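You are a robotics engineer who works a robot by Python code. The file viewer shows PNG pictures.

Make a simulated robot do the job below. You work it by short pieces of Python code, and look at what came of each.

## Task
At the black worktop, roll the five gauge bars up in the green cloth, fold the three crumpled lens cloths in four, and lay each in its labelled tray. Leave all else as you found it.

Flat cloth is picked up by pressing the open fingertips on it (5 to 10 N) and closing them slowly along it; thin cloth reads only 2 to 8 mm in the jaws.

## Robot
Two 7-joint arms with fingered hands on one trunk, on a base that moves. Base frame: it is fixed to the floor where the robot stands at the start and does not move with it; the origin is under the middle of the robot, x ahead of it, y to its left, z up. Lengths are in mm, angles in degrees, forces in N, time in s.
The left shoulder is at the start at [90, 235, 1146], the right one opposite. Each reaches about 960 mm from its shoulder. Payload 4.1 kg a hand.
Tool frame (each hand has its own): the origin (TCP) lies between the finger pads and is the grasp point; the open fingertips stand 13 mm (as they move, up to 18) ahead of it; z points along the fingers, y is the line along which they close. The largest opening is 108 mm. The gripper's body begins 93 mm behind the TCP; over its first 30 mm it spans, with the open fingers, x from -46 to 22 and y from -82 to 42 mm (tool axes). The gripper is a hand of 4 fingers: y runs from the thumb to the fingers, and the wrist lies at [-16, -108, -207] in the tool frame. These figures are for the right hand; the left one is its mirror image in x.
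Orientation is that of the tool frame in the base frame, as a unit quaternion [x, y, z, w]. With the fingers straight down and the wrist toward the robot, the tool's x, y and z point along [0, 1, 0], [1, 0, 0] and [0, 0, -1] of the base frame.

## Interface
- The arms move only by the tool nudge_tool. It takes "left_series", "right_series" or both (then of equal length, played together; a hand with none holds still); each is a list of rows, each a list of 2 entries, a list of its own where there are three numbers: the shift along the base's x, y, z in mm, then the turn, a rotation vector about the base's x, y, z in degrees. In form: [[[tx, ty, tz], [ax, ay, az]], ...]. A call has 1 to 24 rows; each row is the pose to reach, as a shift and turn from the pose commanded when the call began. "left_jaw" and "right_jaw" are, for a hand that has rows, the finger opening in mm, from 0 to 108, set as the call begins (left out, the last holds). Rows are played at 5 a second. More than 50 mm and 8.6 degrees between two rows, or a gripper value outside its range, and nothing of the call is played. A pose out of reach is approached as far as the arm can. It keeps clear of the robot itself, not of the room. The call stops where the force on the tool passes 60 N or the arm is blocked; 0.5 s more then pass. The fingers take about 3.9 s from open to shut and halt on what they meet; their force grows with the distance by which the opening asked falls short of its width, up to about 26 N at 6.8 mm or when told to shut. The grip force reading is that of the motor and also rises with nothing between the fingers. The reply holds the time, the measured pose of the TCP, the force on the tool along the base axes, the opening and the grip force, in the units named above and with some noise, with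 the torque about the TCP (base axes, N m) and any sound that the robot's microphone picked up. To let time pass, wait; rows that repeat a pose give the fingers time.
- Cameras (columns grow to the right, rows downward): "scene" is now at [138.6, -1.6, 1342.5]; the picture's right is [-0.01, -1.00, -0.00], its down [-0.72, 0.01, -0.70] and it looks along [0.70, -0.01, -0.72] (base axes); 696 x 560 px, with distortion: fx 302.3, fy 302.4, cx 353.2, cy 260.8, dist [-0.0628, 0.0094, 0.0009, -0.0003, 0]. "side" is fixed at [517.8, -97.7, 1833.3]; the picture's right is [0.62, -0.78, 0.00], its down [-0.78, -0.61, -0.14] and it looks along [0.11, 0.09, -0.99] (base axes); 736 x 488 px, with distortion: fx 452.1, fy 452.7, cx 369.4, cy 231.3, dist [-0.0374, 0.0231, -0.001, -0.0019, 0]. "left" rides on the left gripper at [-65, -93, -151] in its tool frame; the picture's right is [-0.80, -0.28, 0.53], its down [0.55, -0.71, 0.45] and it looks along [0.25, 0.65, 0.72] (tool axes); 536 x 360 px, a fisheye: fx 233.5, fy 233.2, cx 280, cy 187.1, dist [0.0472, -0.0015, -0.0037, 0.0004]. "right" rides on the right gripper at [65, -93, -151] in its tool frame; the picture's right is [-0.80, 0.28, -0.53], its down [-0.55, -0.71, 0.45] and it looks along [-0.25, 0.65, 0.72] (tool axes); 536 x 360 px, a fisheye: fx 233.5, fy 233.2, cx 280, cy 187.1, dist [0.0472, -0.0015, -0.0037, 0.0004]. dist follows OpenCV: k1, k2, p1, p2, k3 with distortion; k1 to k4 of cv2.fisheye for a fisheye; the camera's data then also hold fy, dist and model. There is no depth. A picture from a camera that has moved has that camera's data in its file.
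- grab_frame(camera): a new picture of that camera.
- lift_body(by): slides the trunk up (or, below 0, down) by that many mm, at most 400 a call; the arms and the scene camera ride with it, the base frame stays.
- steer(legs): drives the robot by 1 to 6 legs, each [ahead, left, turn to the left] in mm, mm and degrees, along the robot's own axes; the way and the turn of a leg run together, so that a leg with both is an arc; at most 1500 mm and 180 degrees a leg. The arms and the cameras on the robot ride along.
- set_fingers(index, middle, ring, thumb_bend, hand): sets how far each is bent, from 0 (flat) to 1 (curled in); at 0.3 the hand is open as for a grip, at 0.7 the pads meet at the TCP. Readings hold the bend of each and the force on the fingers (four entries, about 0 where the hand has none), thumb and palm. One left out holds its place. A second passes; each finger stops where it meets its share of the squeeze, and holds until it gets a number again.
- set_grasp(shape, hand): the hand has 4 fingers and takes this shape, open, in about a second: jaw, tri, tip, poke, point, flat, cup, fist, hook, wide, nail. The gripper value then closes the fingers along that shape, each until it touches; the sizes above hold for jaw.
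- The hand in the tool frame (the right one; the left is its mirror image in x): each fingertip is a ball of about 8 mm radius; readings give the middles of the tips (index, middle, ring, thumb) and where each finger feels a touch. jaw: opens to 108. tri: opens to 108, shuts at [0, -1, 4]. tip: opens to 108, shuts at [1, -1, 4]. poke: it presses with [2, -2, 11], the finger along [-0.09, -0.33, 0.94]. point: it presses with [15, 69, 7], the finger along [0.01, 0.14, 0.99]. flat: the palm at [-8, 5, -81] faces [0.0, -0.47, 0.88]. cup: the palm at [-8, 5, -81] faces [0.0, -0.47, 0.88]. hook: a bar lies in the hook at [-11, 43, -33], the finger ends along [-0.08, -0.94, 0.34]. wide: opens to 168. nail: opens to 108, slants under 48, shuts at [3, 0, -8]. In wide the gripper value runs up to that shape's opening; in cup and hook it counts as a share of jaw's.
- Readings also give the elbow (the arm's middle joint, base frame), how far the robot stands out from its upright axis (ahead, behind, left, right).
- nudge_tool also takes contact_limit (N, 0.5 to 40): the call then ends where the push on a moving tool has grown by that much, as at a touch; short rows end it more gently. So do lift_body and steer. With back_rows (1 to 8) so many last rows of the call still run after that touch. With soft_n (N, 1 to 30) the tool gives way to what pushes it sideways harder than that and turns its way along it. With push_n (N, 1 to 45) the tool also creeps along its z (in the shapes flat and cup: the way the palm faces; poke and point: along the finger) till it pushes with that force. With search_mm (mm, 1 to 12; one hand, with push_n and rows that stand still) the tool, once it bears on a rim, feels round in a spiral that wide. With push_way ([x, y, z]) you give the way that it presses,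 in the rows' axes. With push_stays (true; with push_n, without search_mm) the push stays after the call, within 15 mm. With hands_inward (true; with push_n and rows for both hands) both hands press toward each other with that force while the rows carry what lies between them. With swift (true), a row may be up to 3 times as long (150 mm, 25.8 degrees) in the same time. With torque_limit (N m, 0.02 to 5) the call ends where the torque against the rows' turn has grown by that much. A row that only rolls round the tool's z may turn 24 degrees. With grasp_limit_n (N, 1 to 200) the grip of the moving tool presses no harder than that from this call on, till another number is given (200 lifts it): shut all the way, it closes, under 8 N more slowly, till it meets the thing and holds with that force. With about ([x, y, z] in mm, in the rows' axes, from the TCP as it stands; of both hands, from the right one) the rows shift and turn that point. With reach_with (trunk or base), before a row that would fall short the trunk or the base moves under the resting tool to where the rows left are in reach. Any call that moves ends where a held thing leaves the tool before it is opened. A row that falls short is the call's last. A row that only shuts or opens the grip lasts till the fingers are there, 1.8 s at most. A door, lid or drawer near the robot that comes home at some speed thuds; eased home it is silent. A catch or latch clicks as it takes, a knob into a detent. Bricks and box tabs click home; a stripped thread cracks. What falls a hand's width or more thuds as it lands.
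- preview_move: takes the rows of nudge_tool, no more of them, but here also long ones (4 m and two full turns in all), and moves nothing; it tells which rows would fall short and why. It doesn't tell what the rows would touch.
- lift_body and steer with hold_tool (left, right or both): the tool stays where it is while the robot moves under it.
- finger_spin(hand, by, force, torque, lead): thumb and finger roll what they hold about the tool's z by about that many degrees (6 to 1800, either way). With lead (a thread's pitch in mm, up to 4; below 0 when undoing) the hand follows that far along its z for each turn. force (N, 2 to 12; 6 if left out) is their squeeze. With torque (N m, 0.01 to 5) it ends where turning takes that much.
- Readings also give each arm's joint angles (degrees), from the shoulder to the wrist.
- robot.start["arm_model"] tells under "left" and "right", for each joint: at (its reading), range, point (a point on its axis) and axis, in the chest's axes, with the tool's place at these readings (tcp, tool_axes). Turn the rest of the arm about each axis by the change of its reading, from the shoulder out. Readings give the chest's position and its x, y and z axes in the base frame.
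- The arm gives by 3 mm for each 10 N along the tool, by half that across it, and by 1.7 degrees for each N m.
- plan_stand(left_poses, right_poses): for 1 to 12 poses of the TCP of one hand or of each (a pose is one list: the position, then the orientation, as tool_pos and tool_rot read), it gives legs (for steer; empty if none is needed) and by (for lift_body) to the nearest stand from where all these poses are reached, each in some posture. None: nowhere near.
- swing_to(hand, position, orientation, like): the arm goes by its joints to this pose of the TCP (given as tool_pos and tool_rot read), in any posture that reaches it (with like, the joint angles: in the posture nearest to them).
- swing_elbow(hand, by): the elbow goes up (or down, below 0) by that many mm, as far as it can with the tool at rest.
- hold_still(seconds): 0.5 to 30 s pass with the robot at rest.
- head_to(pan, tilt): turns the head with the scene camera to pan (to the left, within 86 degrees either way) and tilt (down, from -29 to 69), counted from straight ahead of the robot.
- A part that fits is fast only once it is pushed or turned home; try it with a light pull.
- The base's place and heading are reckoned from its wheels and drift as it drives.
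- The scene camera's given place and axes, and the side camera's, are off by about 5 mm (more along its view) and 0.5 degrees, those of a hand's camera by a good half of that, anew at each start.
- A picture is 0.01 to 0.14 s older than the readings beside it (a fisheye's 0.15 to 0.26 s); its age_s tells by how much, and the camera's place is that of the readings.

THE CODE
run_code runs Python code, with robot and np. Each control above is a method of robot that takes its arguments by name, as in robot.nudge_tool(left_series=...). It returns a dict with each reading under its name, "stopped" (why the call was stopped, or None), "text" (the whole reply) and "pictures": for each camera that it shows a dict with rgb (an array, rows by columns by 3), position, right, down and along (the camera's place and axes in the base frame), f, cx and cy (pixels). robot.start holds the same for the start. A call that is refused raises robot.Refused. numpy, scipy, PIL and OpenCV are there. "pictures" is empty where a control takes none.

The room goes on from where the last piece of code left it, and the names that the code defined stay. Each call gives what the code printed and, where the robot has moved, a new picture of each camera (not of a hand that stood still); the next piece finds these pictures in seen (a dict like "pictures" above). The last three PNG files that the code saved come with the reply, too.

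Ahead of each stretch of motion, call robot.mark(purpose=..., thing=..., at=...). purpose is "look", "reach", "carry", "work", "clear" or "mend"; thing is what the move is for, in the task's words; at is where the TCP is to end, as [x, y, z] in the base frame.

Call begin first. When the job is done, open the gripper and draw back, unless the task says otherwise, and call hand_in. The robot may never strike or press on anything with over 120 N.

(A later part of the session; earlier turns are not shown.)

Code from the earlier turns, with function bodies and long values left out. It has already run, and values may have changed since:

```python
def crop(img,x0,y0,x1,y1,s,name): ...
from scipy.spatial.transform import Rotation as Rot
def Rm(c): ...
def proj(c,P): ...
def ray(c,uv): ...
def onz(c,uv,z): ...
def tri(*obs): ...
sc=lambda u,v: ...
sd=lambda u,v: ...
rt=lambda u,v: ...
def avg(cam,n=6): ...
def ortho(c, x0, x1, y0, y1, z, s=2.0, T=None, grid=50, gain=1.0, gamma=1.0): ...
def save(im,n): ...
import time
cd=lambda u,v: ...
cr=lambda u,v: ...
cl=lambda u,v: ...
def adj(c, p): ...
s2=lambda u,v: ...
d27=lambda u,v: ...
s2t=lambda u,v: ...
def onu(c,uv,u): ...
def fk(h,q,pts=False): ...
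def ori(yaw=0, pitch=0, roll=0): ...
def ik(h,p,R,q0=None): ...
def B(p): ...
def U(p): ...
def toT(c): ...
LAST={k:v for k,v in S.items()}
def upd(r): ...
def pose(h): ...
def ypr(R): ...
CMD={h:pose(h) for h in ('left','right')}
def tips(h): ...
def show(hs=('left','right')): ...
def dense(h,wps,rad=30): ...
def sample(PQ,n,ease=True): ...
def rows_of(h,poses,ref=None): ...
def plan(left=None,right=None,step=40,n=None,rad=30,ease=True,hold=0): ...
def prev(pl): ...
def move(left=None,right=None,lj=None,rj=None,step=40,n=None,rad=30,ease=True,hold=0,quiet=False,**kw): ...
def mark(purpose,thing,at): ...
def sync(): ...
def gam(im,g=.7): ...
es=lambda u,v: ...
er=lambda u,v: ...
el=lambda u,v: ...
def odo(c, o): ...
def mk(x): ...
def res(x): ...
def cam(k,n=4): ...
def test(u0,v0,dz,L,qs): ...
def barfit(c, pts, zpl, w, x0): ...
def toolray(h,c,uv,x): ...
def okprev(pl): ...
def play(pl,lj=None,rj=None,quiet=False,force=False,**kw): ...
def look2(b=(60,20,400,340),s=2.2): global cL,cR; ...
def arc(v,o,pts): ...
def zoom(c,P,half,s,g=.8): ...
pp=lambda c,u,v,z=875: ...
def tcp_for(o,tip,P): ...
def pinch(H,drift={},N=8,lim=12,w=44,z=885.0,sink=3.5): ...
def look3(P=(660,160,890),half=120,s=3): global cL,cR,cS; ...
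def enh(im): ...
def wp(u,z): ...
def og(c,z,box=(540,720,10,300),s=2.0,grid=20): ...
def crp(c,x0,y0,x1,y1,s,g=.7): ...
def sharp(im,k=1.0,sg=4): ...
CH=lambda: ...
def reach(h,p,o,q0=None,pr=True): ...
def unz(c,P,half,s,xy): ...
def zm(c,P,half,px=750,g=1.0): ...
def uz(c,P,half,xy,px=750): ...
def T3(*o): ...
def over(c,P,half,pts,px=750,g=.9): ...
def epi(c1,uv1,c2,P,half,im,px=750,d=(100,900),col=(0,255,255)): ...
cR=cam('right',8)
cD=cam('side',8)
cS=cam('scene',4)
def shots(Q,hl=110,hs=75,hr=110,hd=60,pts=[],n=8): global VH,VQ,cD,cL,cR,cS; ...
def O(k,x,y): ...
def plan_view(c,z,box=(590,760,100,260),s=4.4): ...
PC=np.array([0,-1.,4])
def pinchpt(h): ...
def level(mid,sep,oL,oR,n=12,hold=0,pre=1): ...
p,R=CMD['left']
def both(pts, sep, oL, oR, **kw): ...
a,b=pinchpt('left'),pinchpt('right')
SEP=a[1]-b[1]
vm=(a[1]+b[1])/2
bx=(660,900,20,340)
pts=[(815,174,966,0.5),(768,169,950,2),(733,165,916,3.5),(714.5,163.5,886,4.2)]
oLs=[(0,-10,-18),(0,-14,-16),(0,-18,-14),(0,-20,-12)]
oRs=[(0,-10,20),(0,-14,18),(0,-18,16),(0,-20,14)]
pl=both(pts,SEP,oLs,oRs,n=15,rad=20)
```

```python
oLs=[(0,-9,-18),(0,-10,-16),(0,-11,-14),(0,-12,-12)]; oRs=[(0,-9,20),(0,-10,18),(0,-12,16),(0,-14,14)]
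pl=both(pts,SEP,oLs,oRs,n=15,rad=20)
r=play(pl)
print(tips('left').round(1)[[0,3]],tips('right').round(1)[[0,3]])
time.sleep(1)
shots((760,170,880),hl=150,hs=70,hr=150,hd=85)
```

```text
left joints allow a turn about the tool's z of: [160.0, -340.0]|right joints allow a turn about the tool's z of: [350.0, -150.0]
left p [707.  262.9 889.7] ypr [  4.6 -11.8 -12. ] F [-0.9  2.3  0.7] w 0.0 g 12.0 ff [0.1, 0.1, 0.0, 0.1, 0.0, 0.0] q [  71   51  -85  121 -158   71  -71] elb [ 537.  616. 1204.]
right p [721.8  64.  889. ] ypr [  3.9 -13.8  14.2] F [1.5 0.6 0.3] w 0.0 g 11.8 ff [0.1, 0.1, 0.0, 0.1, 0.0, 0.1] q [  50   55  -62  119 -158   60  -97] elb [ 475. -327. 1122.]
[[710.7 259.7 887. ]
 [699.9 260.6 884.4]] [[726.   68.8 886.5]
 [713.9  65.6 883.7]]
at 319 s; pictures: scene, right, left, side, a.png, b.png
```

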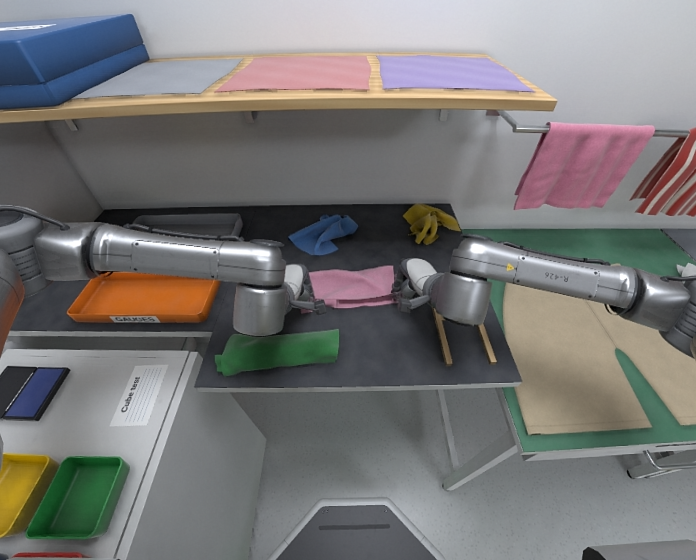

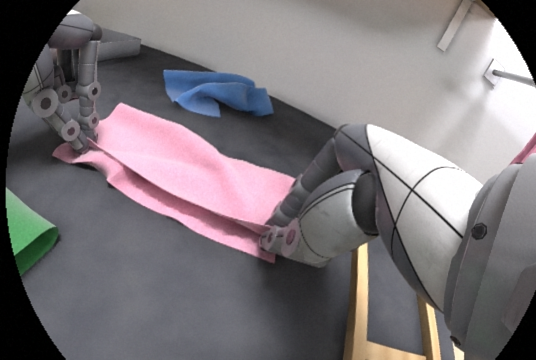

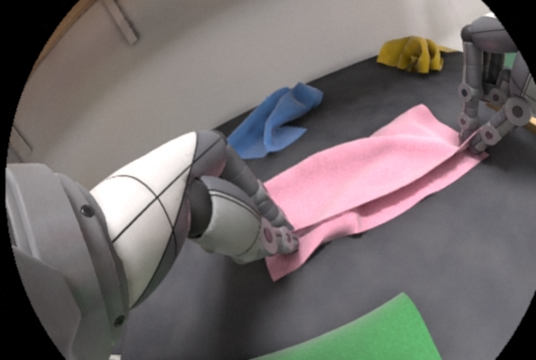

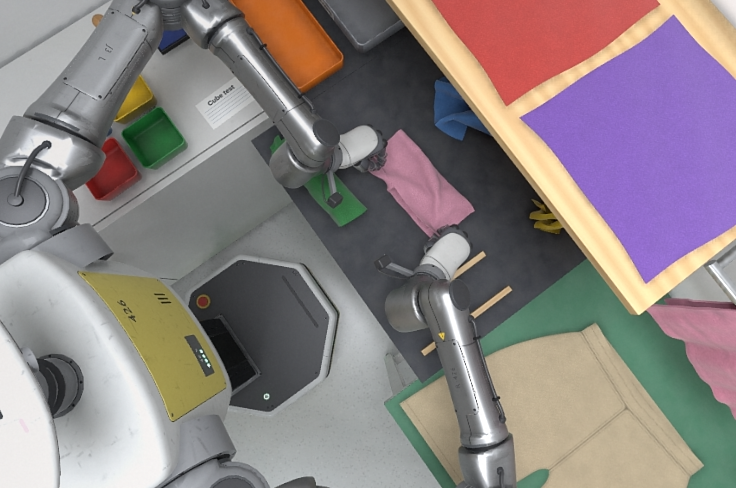

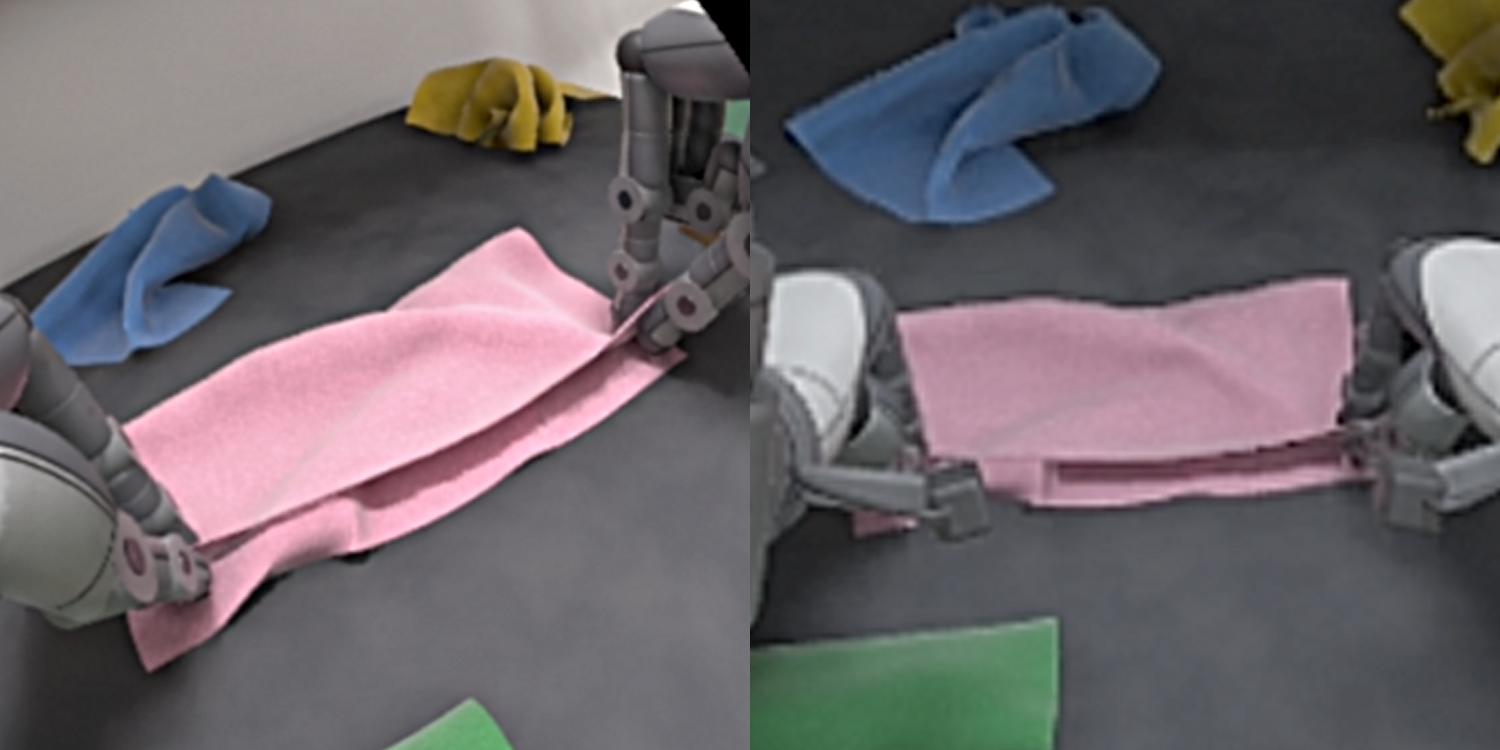

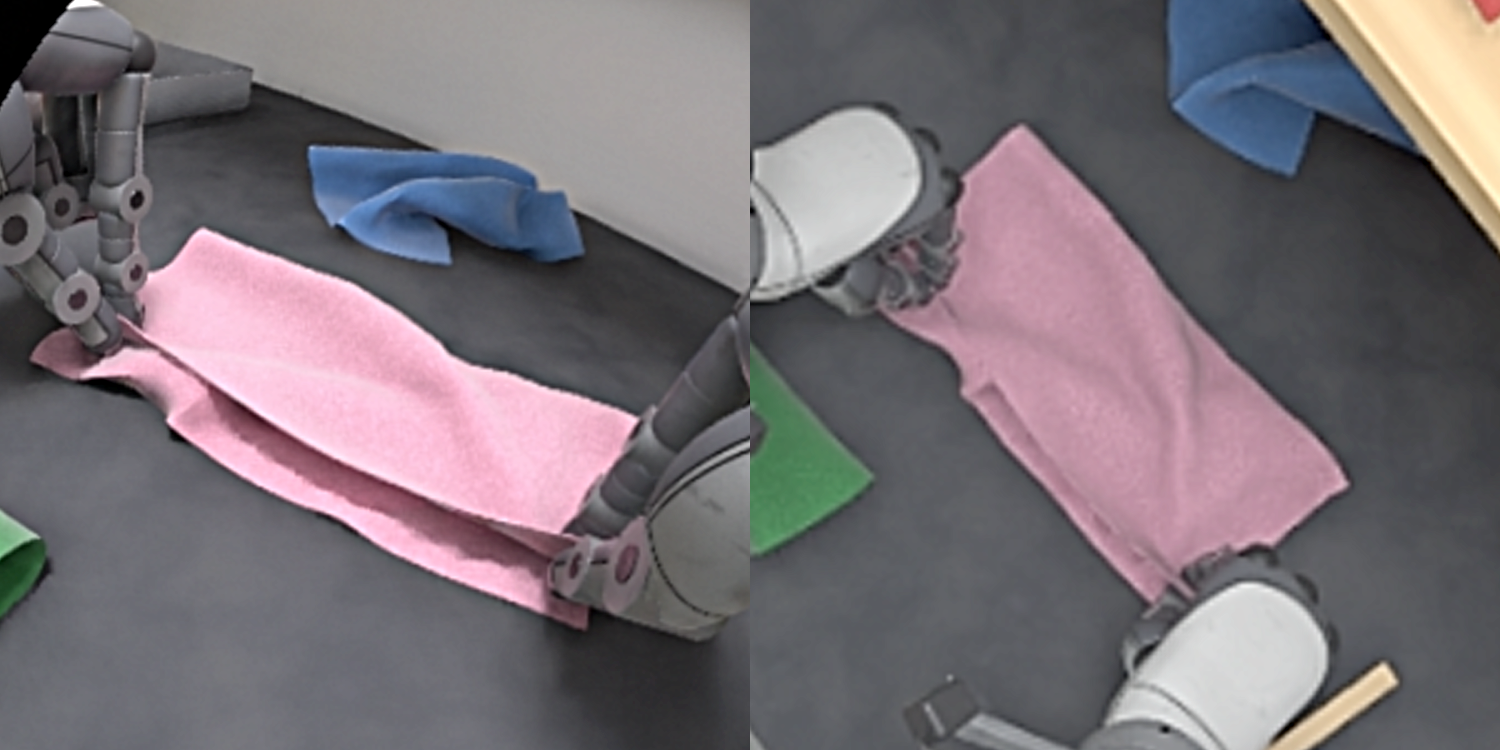

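```python
bx=(660,850,30,320)
save(np.hstack([sharp(ortho(cD,*bx,877,s=2.9,grid=20,gamma=1.0),.8,6),sharp(ortho(cR,*bx,874,s=2.9,grid=20,gamma=1.4),.5,6)]),'a.png')
T3(O('L',150,670),O('S',855,537),O('R',30,360)); T3(O('L',685,355),O('R',587,628))
T3(O('L',520,228),O('S',1347,280),O('D',1348,485)); T3(O('R',203,228),O('S',897,313),O('D',1022,123))
```

```text
[677.1 284.4 873.5] [1.2 1.1 0.4]
[706.5  55.  870.7] [0.3 0.3]
[813.5  62.1 884.1] [2.1 1.1 1.2]
[785.5 288.4 895.2] [ 7.8 13.7 11.4]
at 319 s; pictures: a.png
```

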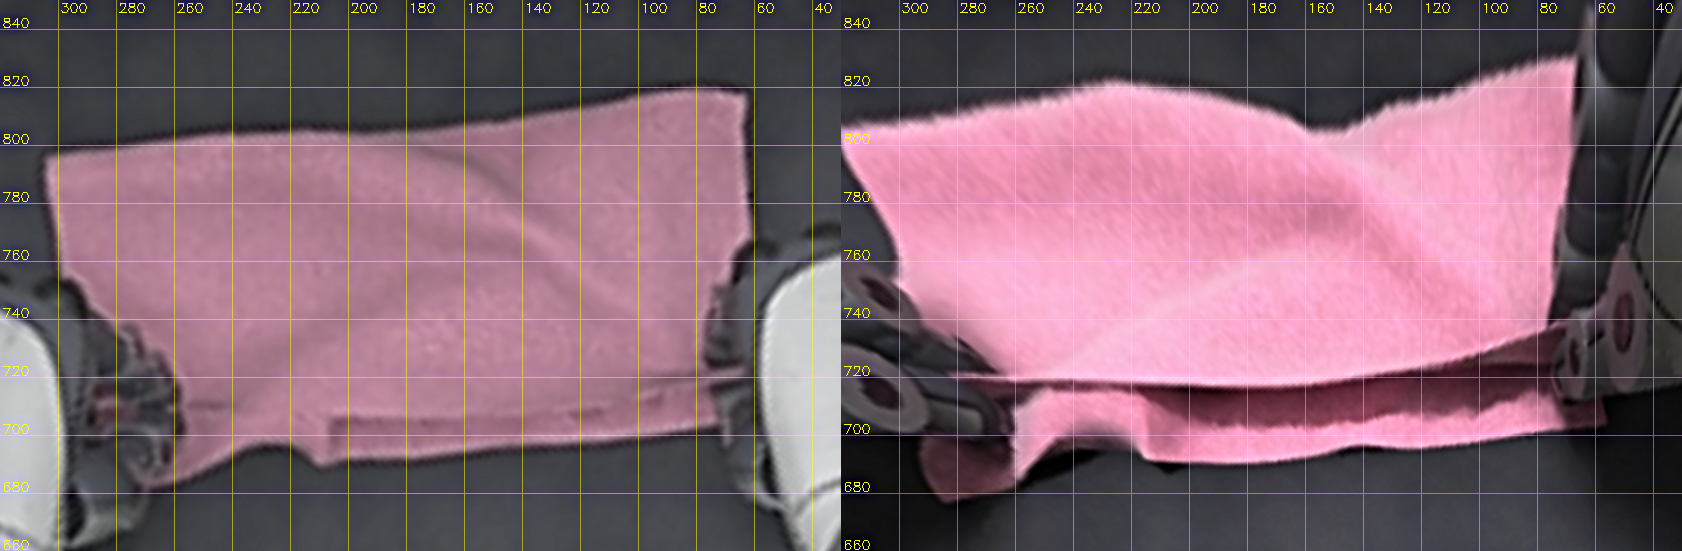

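```python
pL,RL=CMD['left']; pR,RR=CMD['right']
r=move(left=[(pL+[-8,-1,3],RL),(pL+[-16,-2,-1],RL)],right=[(pR+[-2,-1,2],RR),(pR+[-4,-1,-1],RR)],n=4,rad=4,quiet=True)
pL,RL=CMD['left']; pR,RR=CMD['right']
mark('clear','pink lens cloth',pL+[-20,10,50])
pl={'left':[(pL+np.array(d),RL) for d in ([0,0,.5],[0,0,1.5],[0,0,2.5],[-3,1,8],[-10,4,25],[-15,8,45],[-16,9,52])],
    'right':[(pR+np.array(d),RR) for d in ([0,0,.5],[0,0,1.5],[0,0,2.5],[-3,-1,8],[-10,-4,25],[-15,-8,45],[-16,-9,52])]}
r=play(pl,lj=24,rj=24)
time.sleep(1)
shots((750,170,880),hl=140,hs=70,hr=140,hd=85)
```

```text
left joints allow a turn about the tool's z of: [160.0, -340.0]|right joints allow a turn about the tool's z of: [350.0, -150.0]
left p [675.2 269.8 940.8] ypr [  4.6 -11.8 -12. ] F [0.3 0.7 0.2] w 26.0 g 0.1 ff [0.1, 0.0, 0.0, 0.0, 0.0, 0.0] q [  75   55  -83  130 -152   77  -71] elb [ 530.  630. 1235.]
right p [702.1  53.6 940.3] ypr [  3.9 -13.8  14.1] F [-0.   1.6 -0.7] w 24.4 g 0.0 ff [0.0, 0.1, 0.0, 0.1, 0.1, 0.0] q [  53   60  -59  125 -152   64  -96] elb [ 470. -344. 1155.]
at 323 s; pictures: scene, right, left, side, a.png, b.png
```

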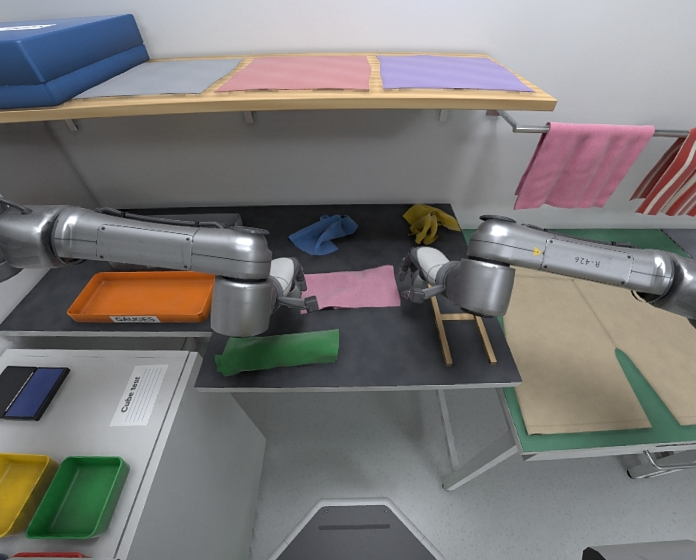

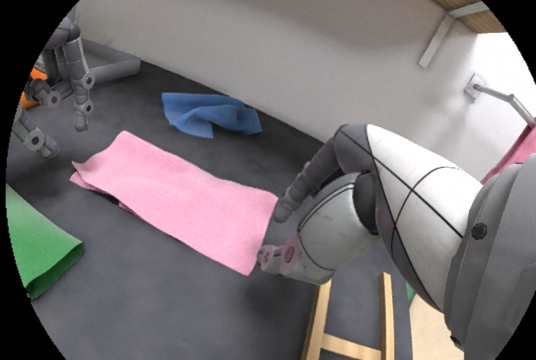

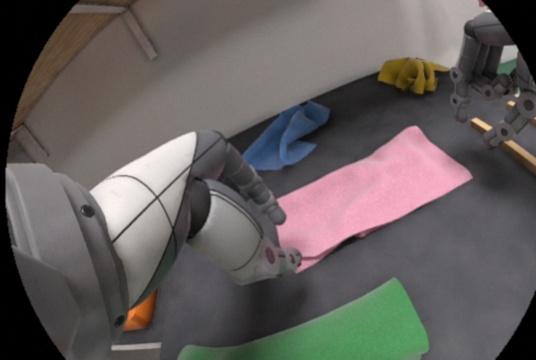

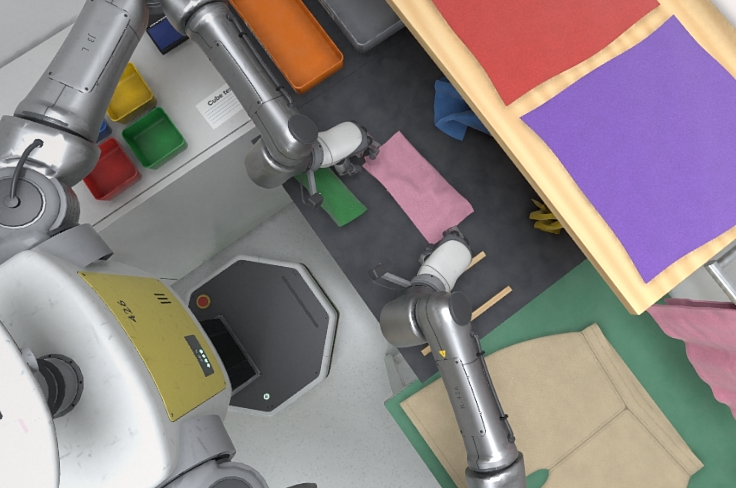

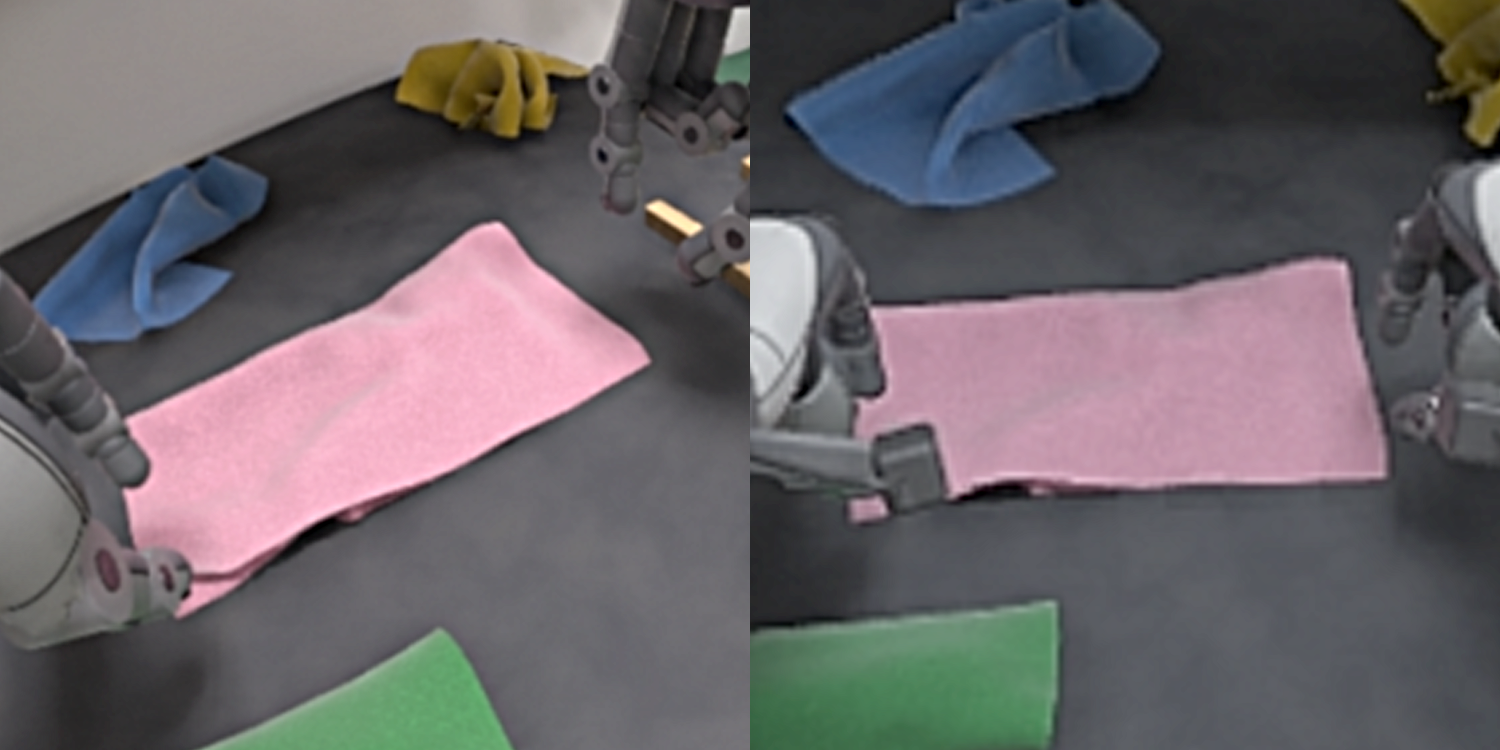

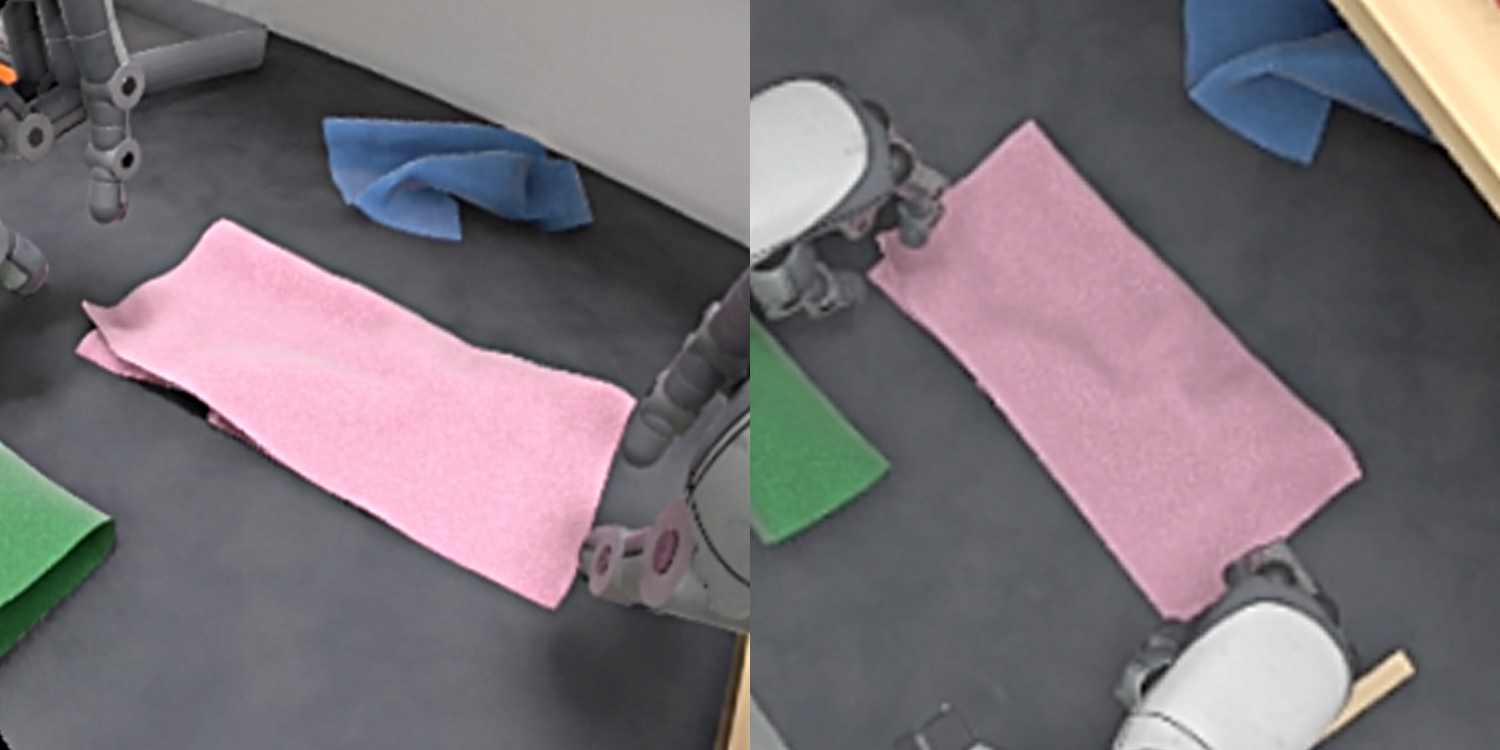

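```python
fl=onz(*O('D',1031,120),880); fr=onz(*O('D',1362,475),882); nr=T3(O('L',650,360),O('S',1387,478),O('R',555,608)); nl=T3(O('S',850,520),O('R',76,350),O('D',868,275))
print(fl,fr)
ctr=(fl+fr+nr+nl)/4; ax=((fr-fl)+(nr-nl)); yaw2=np.degrees(np.arctan2(ax[1],ax[0])); print(ctr,yaw2,np.linalg.norm(ax)/2,np.linalg.norm((fl-nl+fr-nr)/2))
for o in [(yaw2,0,0),(yaw2,0,-10),(yaw2,0,10)]: reach('left',(ctr[0],ctr[1],885),o)
pl=plan(left=[((715,230,960),(-40,-4,-4)),((ctr[0],ctr[1],930),(yaw2,0,0)),((ctr[0],ctr[1],895),(yaw2,0,0))],right=[((700,-30,985),(10,-5,10))],n=16,rad=20)
print(okprev(pl))
```

```text
[696.1  56.7 871.7] [0.6 0.5 0.3]
[677.9 286.8 873. ] [0.8 0.4 0.9]
[789.5 301.8 880. ] [813.8  62.7 882. ]
[744.3 177.  876.7] -84.82090392339856 235.57167205769838 115.51205849212069
l (np.float64(744.3406196289227), np.float64(176.99863199092718), 885) (np.float64(-84.82090392339856), 0, 0) err   0 [ 108   25 -134   82 -161  -23  -95] elb [ 591  395 1367] wr [ 751  286 1092]
l (np.float64(744.3406196289227), np.float64(176.99863199092718), 885) (np.float64(-84.82090392339856), 0, -10) err   0 [ 106   22 -135   73 -161  -37  -88] elb [ 596  383 1347] wr [ 786  289 1086]
l (np.float64(744.3406196289227), np.float64(176.99863199092718), 885) (np.float64(-84.82090392339856), 0, 10) err   0 [ 109   27 -131   91 -161   -8 -102] elb [ 588  411 1376] wr [ 715  283 1092]
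True
at 323 s; pictures: scene, side
```

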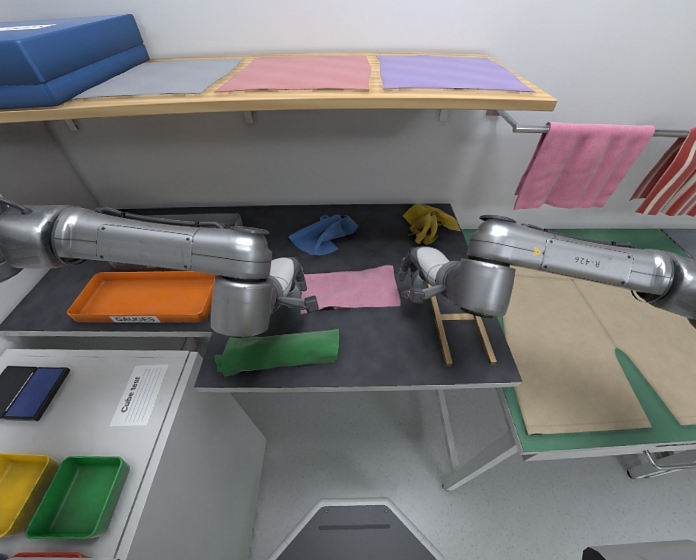

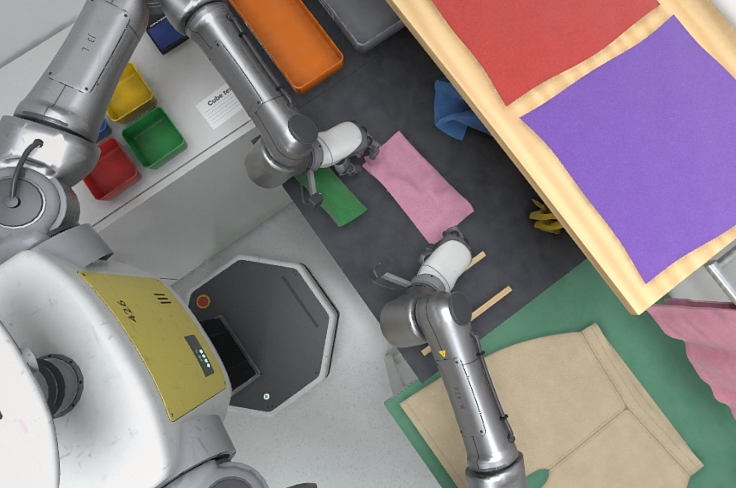

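```python
oL=(yaw2+3,0,0)
mark('reach','pink lens cloth',(ctr[0],ctr[1],886))
pl=plan(left=[((715,230,960),(-40,-4,-4)),((ctr[0],ctr[1],930),oL),((ctr[0],ctr[1],897),oL)],right=[((700,0,970),(10,-8,12))],n=16,rad=20)
r=play(pl,lj=68)
t=tips('left'); print(t.round(1),(t[0]+t[3])/2, np.degrees(np.arctan2(*(t[0]-t[3])[[1,0]])))
```

```text
left joints allow a turn about the tool's z of: [60.0, -360.0]|right joints allow a turn about the tool's z of: [320.0, -20.0]
left p [744.9 177.  897.7] ypr [-81.4   0.2  -0.2] F [-2.9  1.   2.2] w 70.6 g 0.1 ff [0.0, 0.0, 0.1, 0.0, 0.0, 0.1] q [ 114   20 -142   82 -140  -26 -107] elb [ 580.  364. 1391.]
right p [699.9   0.3 969.2] ypr [10.  -8.3 12.1] F [-0.9  0.8 -0.6] w 24.4 g 0.1 ff [0.0, 0.0, 0.0, 0.0, 0.0, 0.1] q [  58   71  -61  122 -133   53 -110] elb [ 441. -381. 1217.]
[[750.6 135.4 892.7]
 [753.3 182.1 948.1]
 [771.2 188.5 957.3]
 [742.4 219.1 894.9]] [746.5 177.3 893.8] -84.4219471586697
at 328 s; pictures: scene, right, left, side
```

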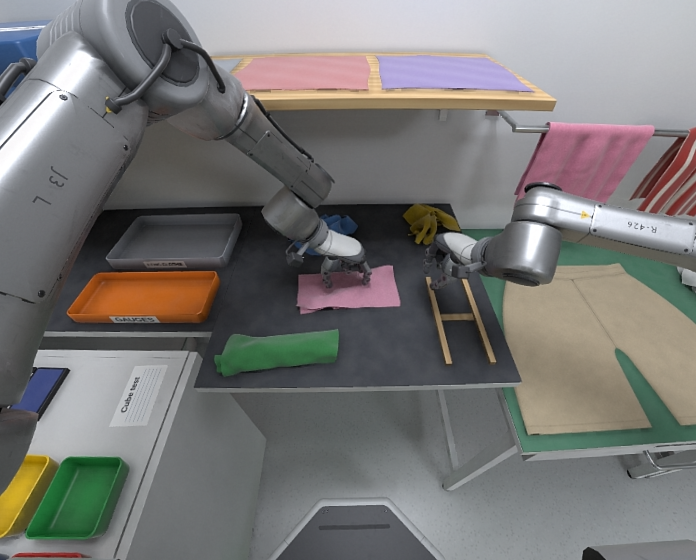

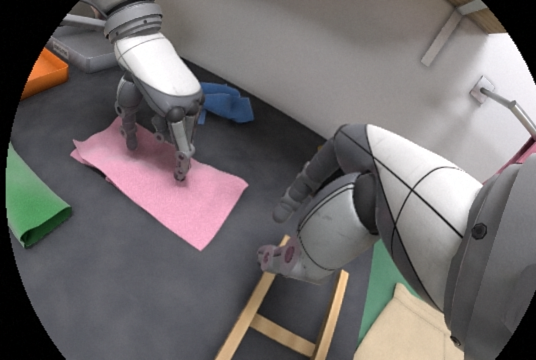

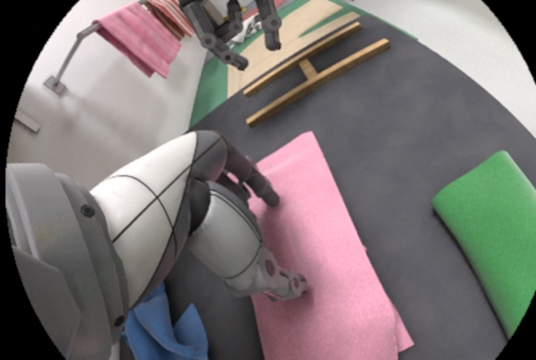

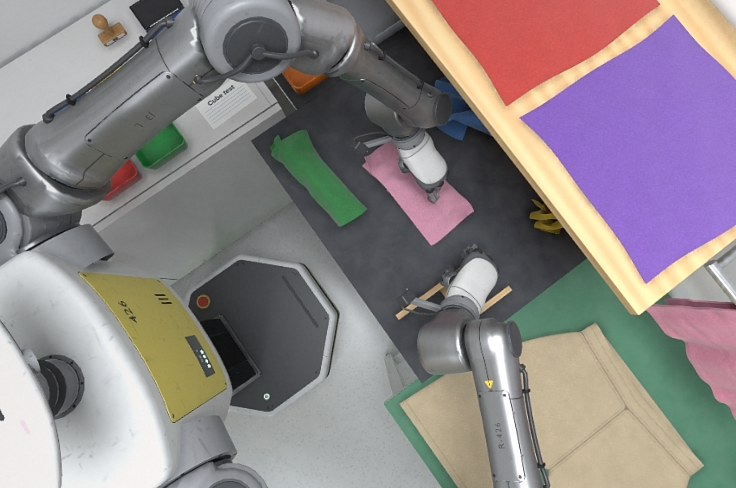

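```python
oL=(yaw2+3,-1.3,0)
mark('work','pink lens cloth',(ctr[0],ctr[1],885))
move(left=[((ctr[0]-1,ctr[1],886.5),oL)],n=3,quiet=True)
play({'left':[CMD['left']]*3},push_n=7,quiet=True)
print(LAST['left_contact_force'],pose('left')[0],tips('left').round(1)[[0,3]])
p,R=CMD['left']
r=play({'left':[(p,R)]*7},lj=30,push_n=7,grasp_limit_n=12)
print(tips('left').round(1)[[0,3]])
shots((744,177,885),hl=100,hs=60,hr=90,hd=75)
```

```text
[0.2, 2.1, 1.1] [743.7 177.3 883. ] [[748.  150.6 879.6]
 [742.1 203.2 880. ]]
left joints allow a turn about the tool's z of: [60.0, -360.0]
left p [743.6 175.9 882.4] ypr [-81.4  -1.5  -0.2] F [-1.6  2.3  5.3] w 14.4 g 0.3 ff [0.0, 0.1, 0.0, 0.0, 0.2, 0.0] q [ 111   22 -141   81 -140  -25 -109] elb [ 587.  376. 1374.]
[[744.9 163.3 879.8]
 [741.2 187.4 880.8]]
at 332 s; pictures: scene, left, side, a.png, b.png
```

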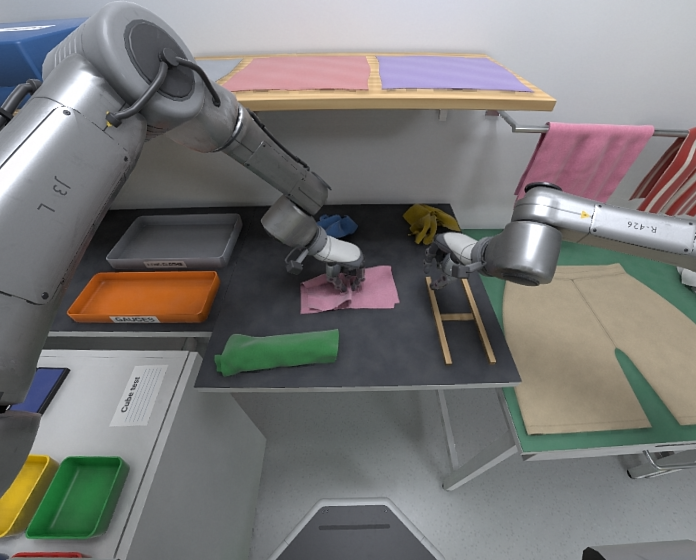

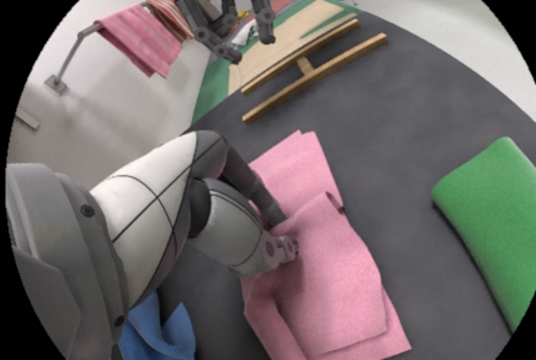

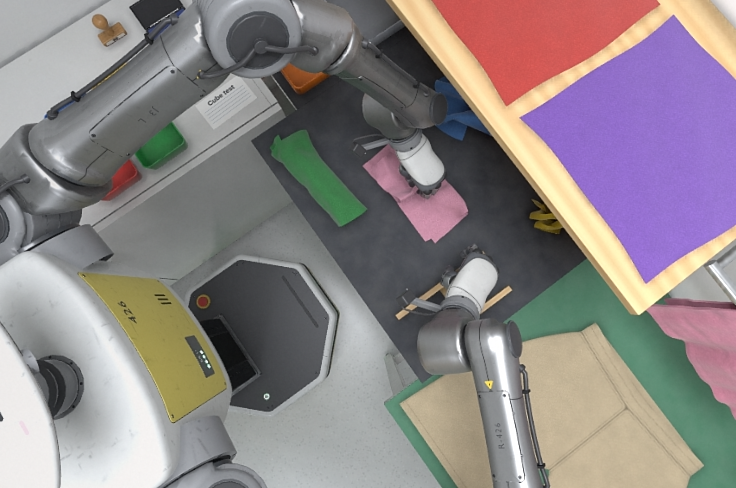

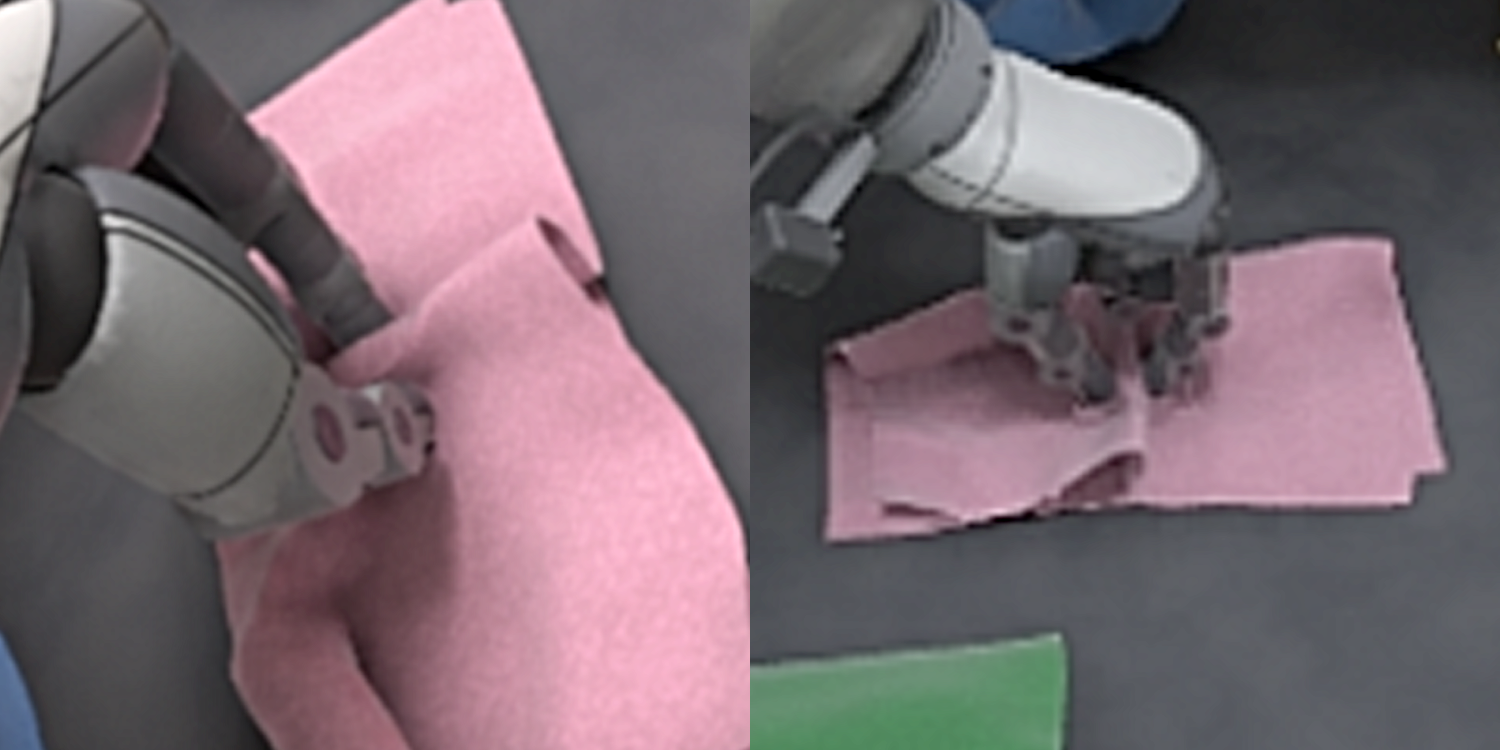

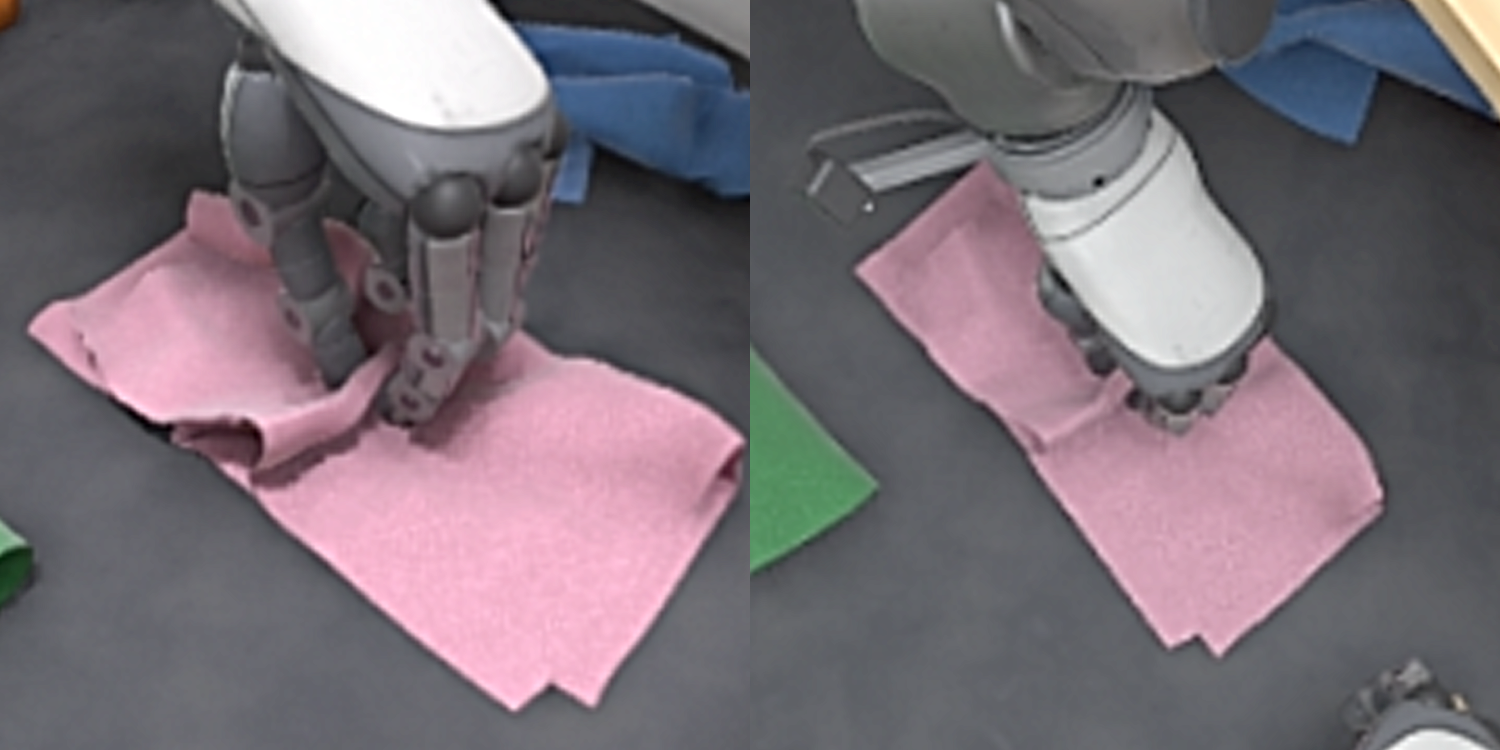

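```python
mark('mend','pink lens cloth',(ctr[0],ctr[1]+3,884))
p,R=CMD['left']
r=play({'left':[(np.array([743.5,176+4*min(1,(i+1)/8),882.8+.6*min(1,(i+1)/8)]),R) for i in range(9)]},lj=74)
print(tips('left').round(1)[[0,3]])
shots((744,177,885),hl=130,hs=60,hr=90,hd=75)
```

```text
left joints allow a turn about the tool's z of: [60.0, -360.0]
left p [743.9 181.9 882.9] ypr [-81.3  -0.9  -0.1] F [-1.6  3.5  4.9] w 51.9 g 0.3 ff [0.0, 0.0, 0.0, 0.0, 0.7, 0.0] q [ 111   22 -141   81 -140  -25 -109] elb [ 586.  377. 1376.]
[[747.6 152.8 879.7]
 [741.8 219.8 879.4]]
at 336 s; pictures: scene, left, side, a.png, b.png
```

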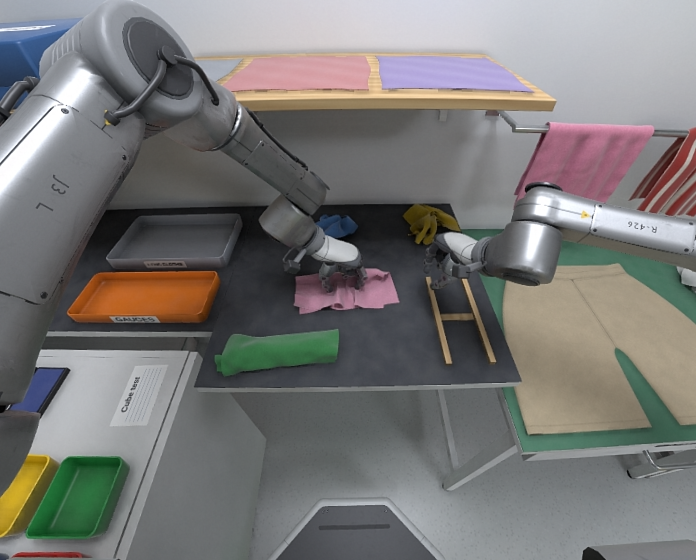

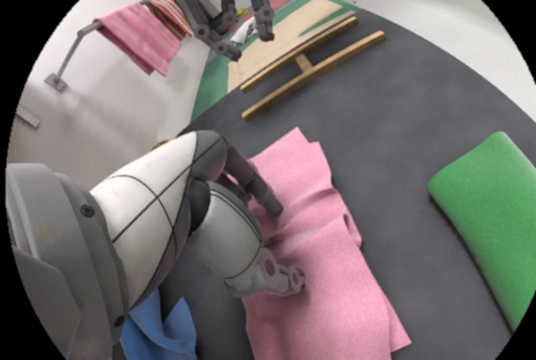

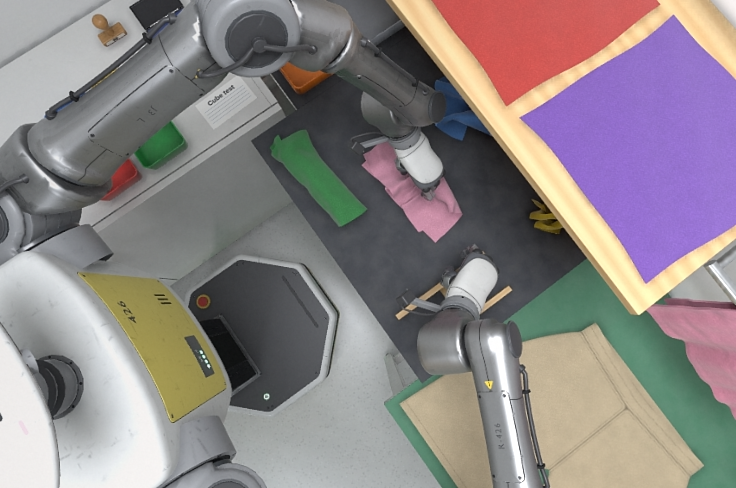

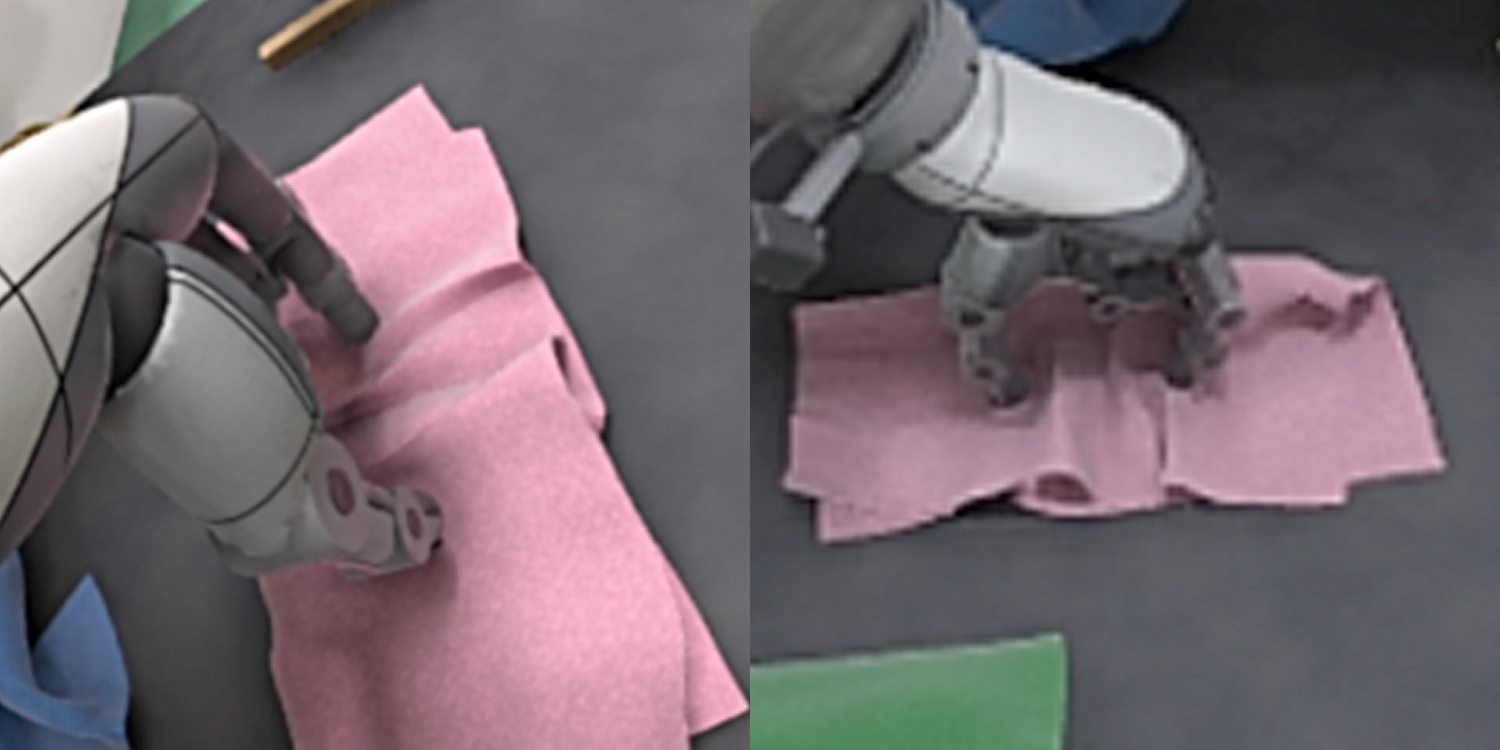

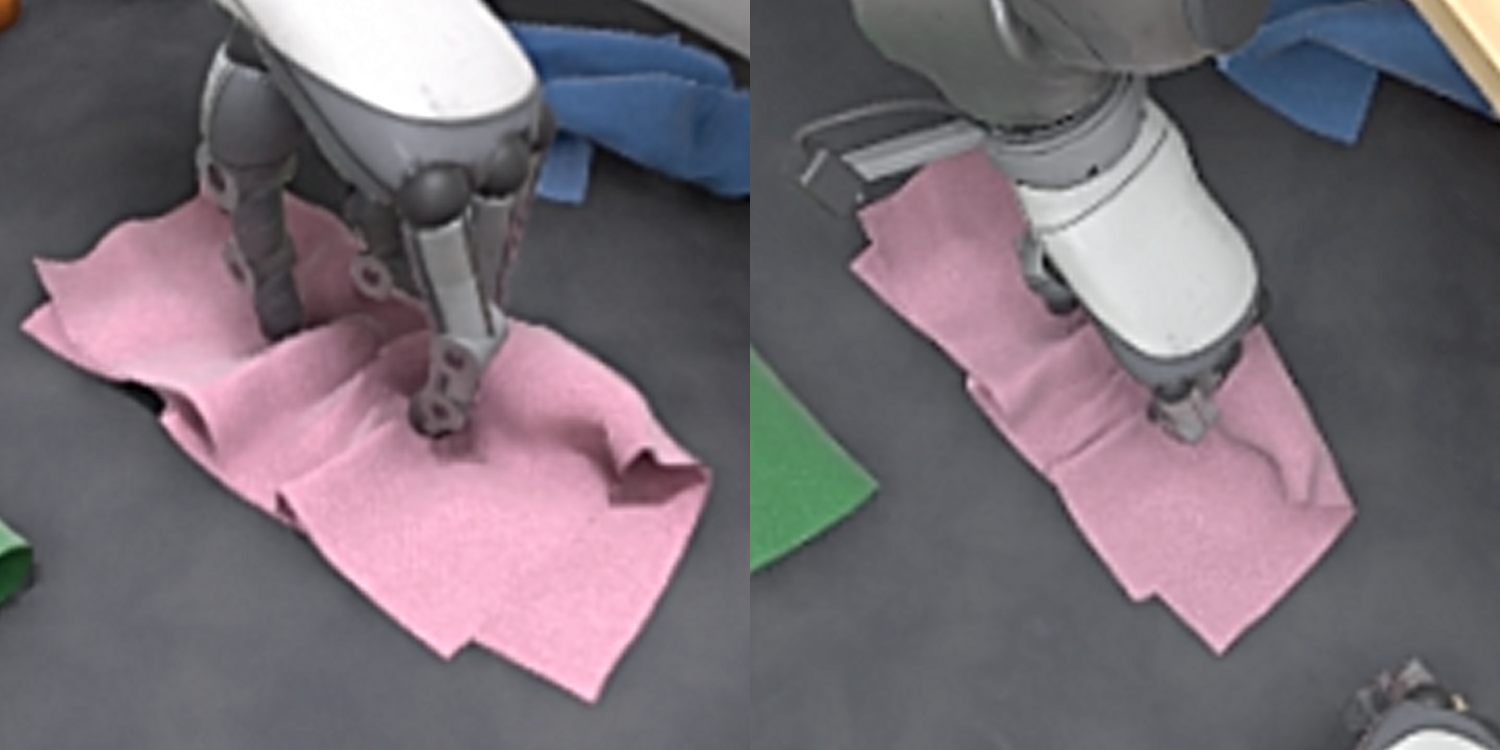

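```python
T3(O('S',1345,502),O('R',450,660),O('D',1137,601)); T3(O('S',1445,467),O('R',593,702),O('D',1220,654))
T3(O('S',783,487),O('R',35,260),O('D',860,212)); T3(O('S',820,540),O('R',22,327),O('D',850,266))
T3(O('S',1380,278),O('R',710,470),O('D',1355,512))
bx=(660,850,30,320)
save(np.hstack([sharp(ortho(cD,*bx,877,s=2.9,grid=20,gamma=1.0),.8,6),sharp(ortho(cS,*bx,876,s=2.9,grid=20,gamma=1.0),.5,6)]),'a.png')
```

```text
[692.1  95.8 870.7] [0.9 1.2 0.3]
[707.3  56.9 871.3] [0.5 0.8 0.3]
[692.3 302.  886.1] [0.2 1.2 1. ]
[676.7 288.  874.6] [0.4 1.1 0.9]
[787.8  73.3 889.3] [1.8 0.1 1.8]
at 336 s; pictures: a.png
```

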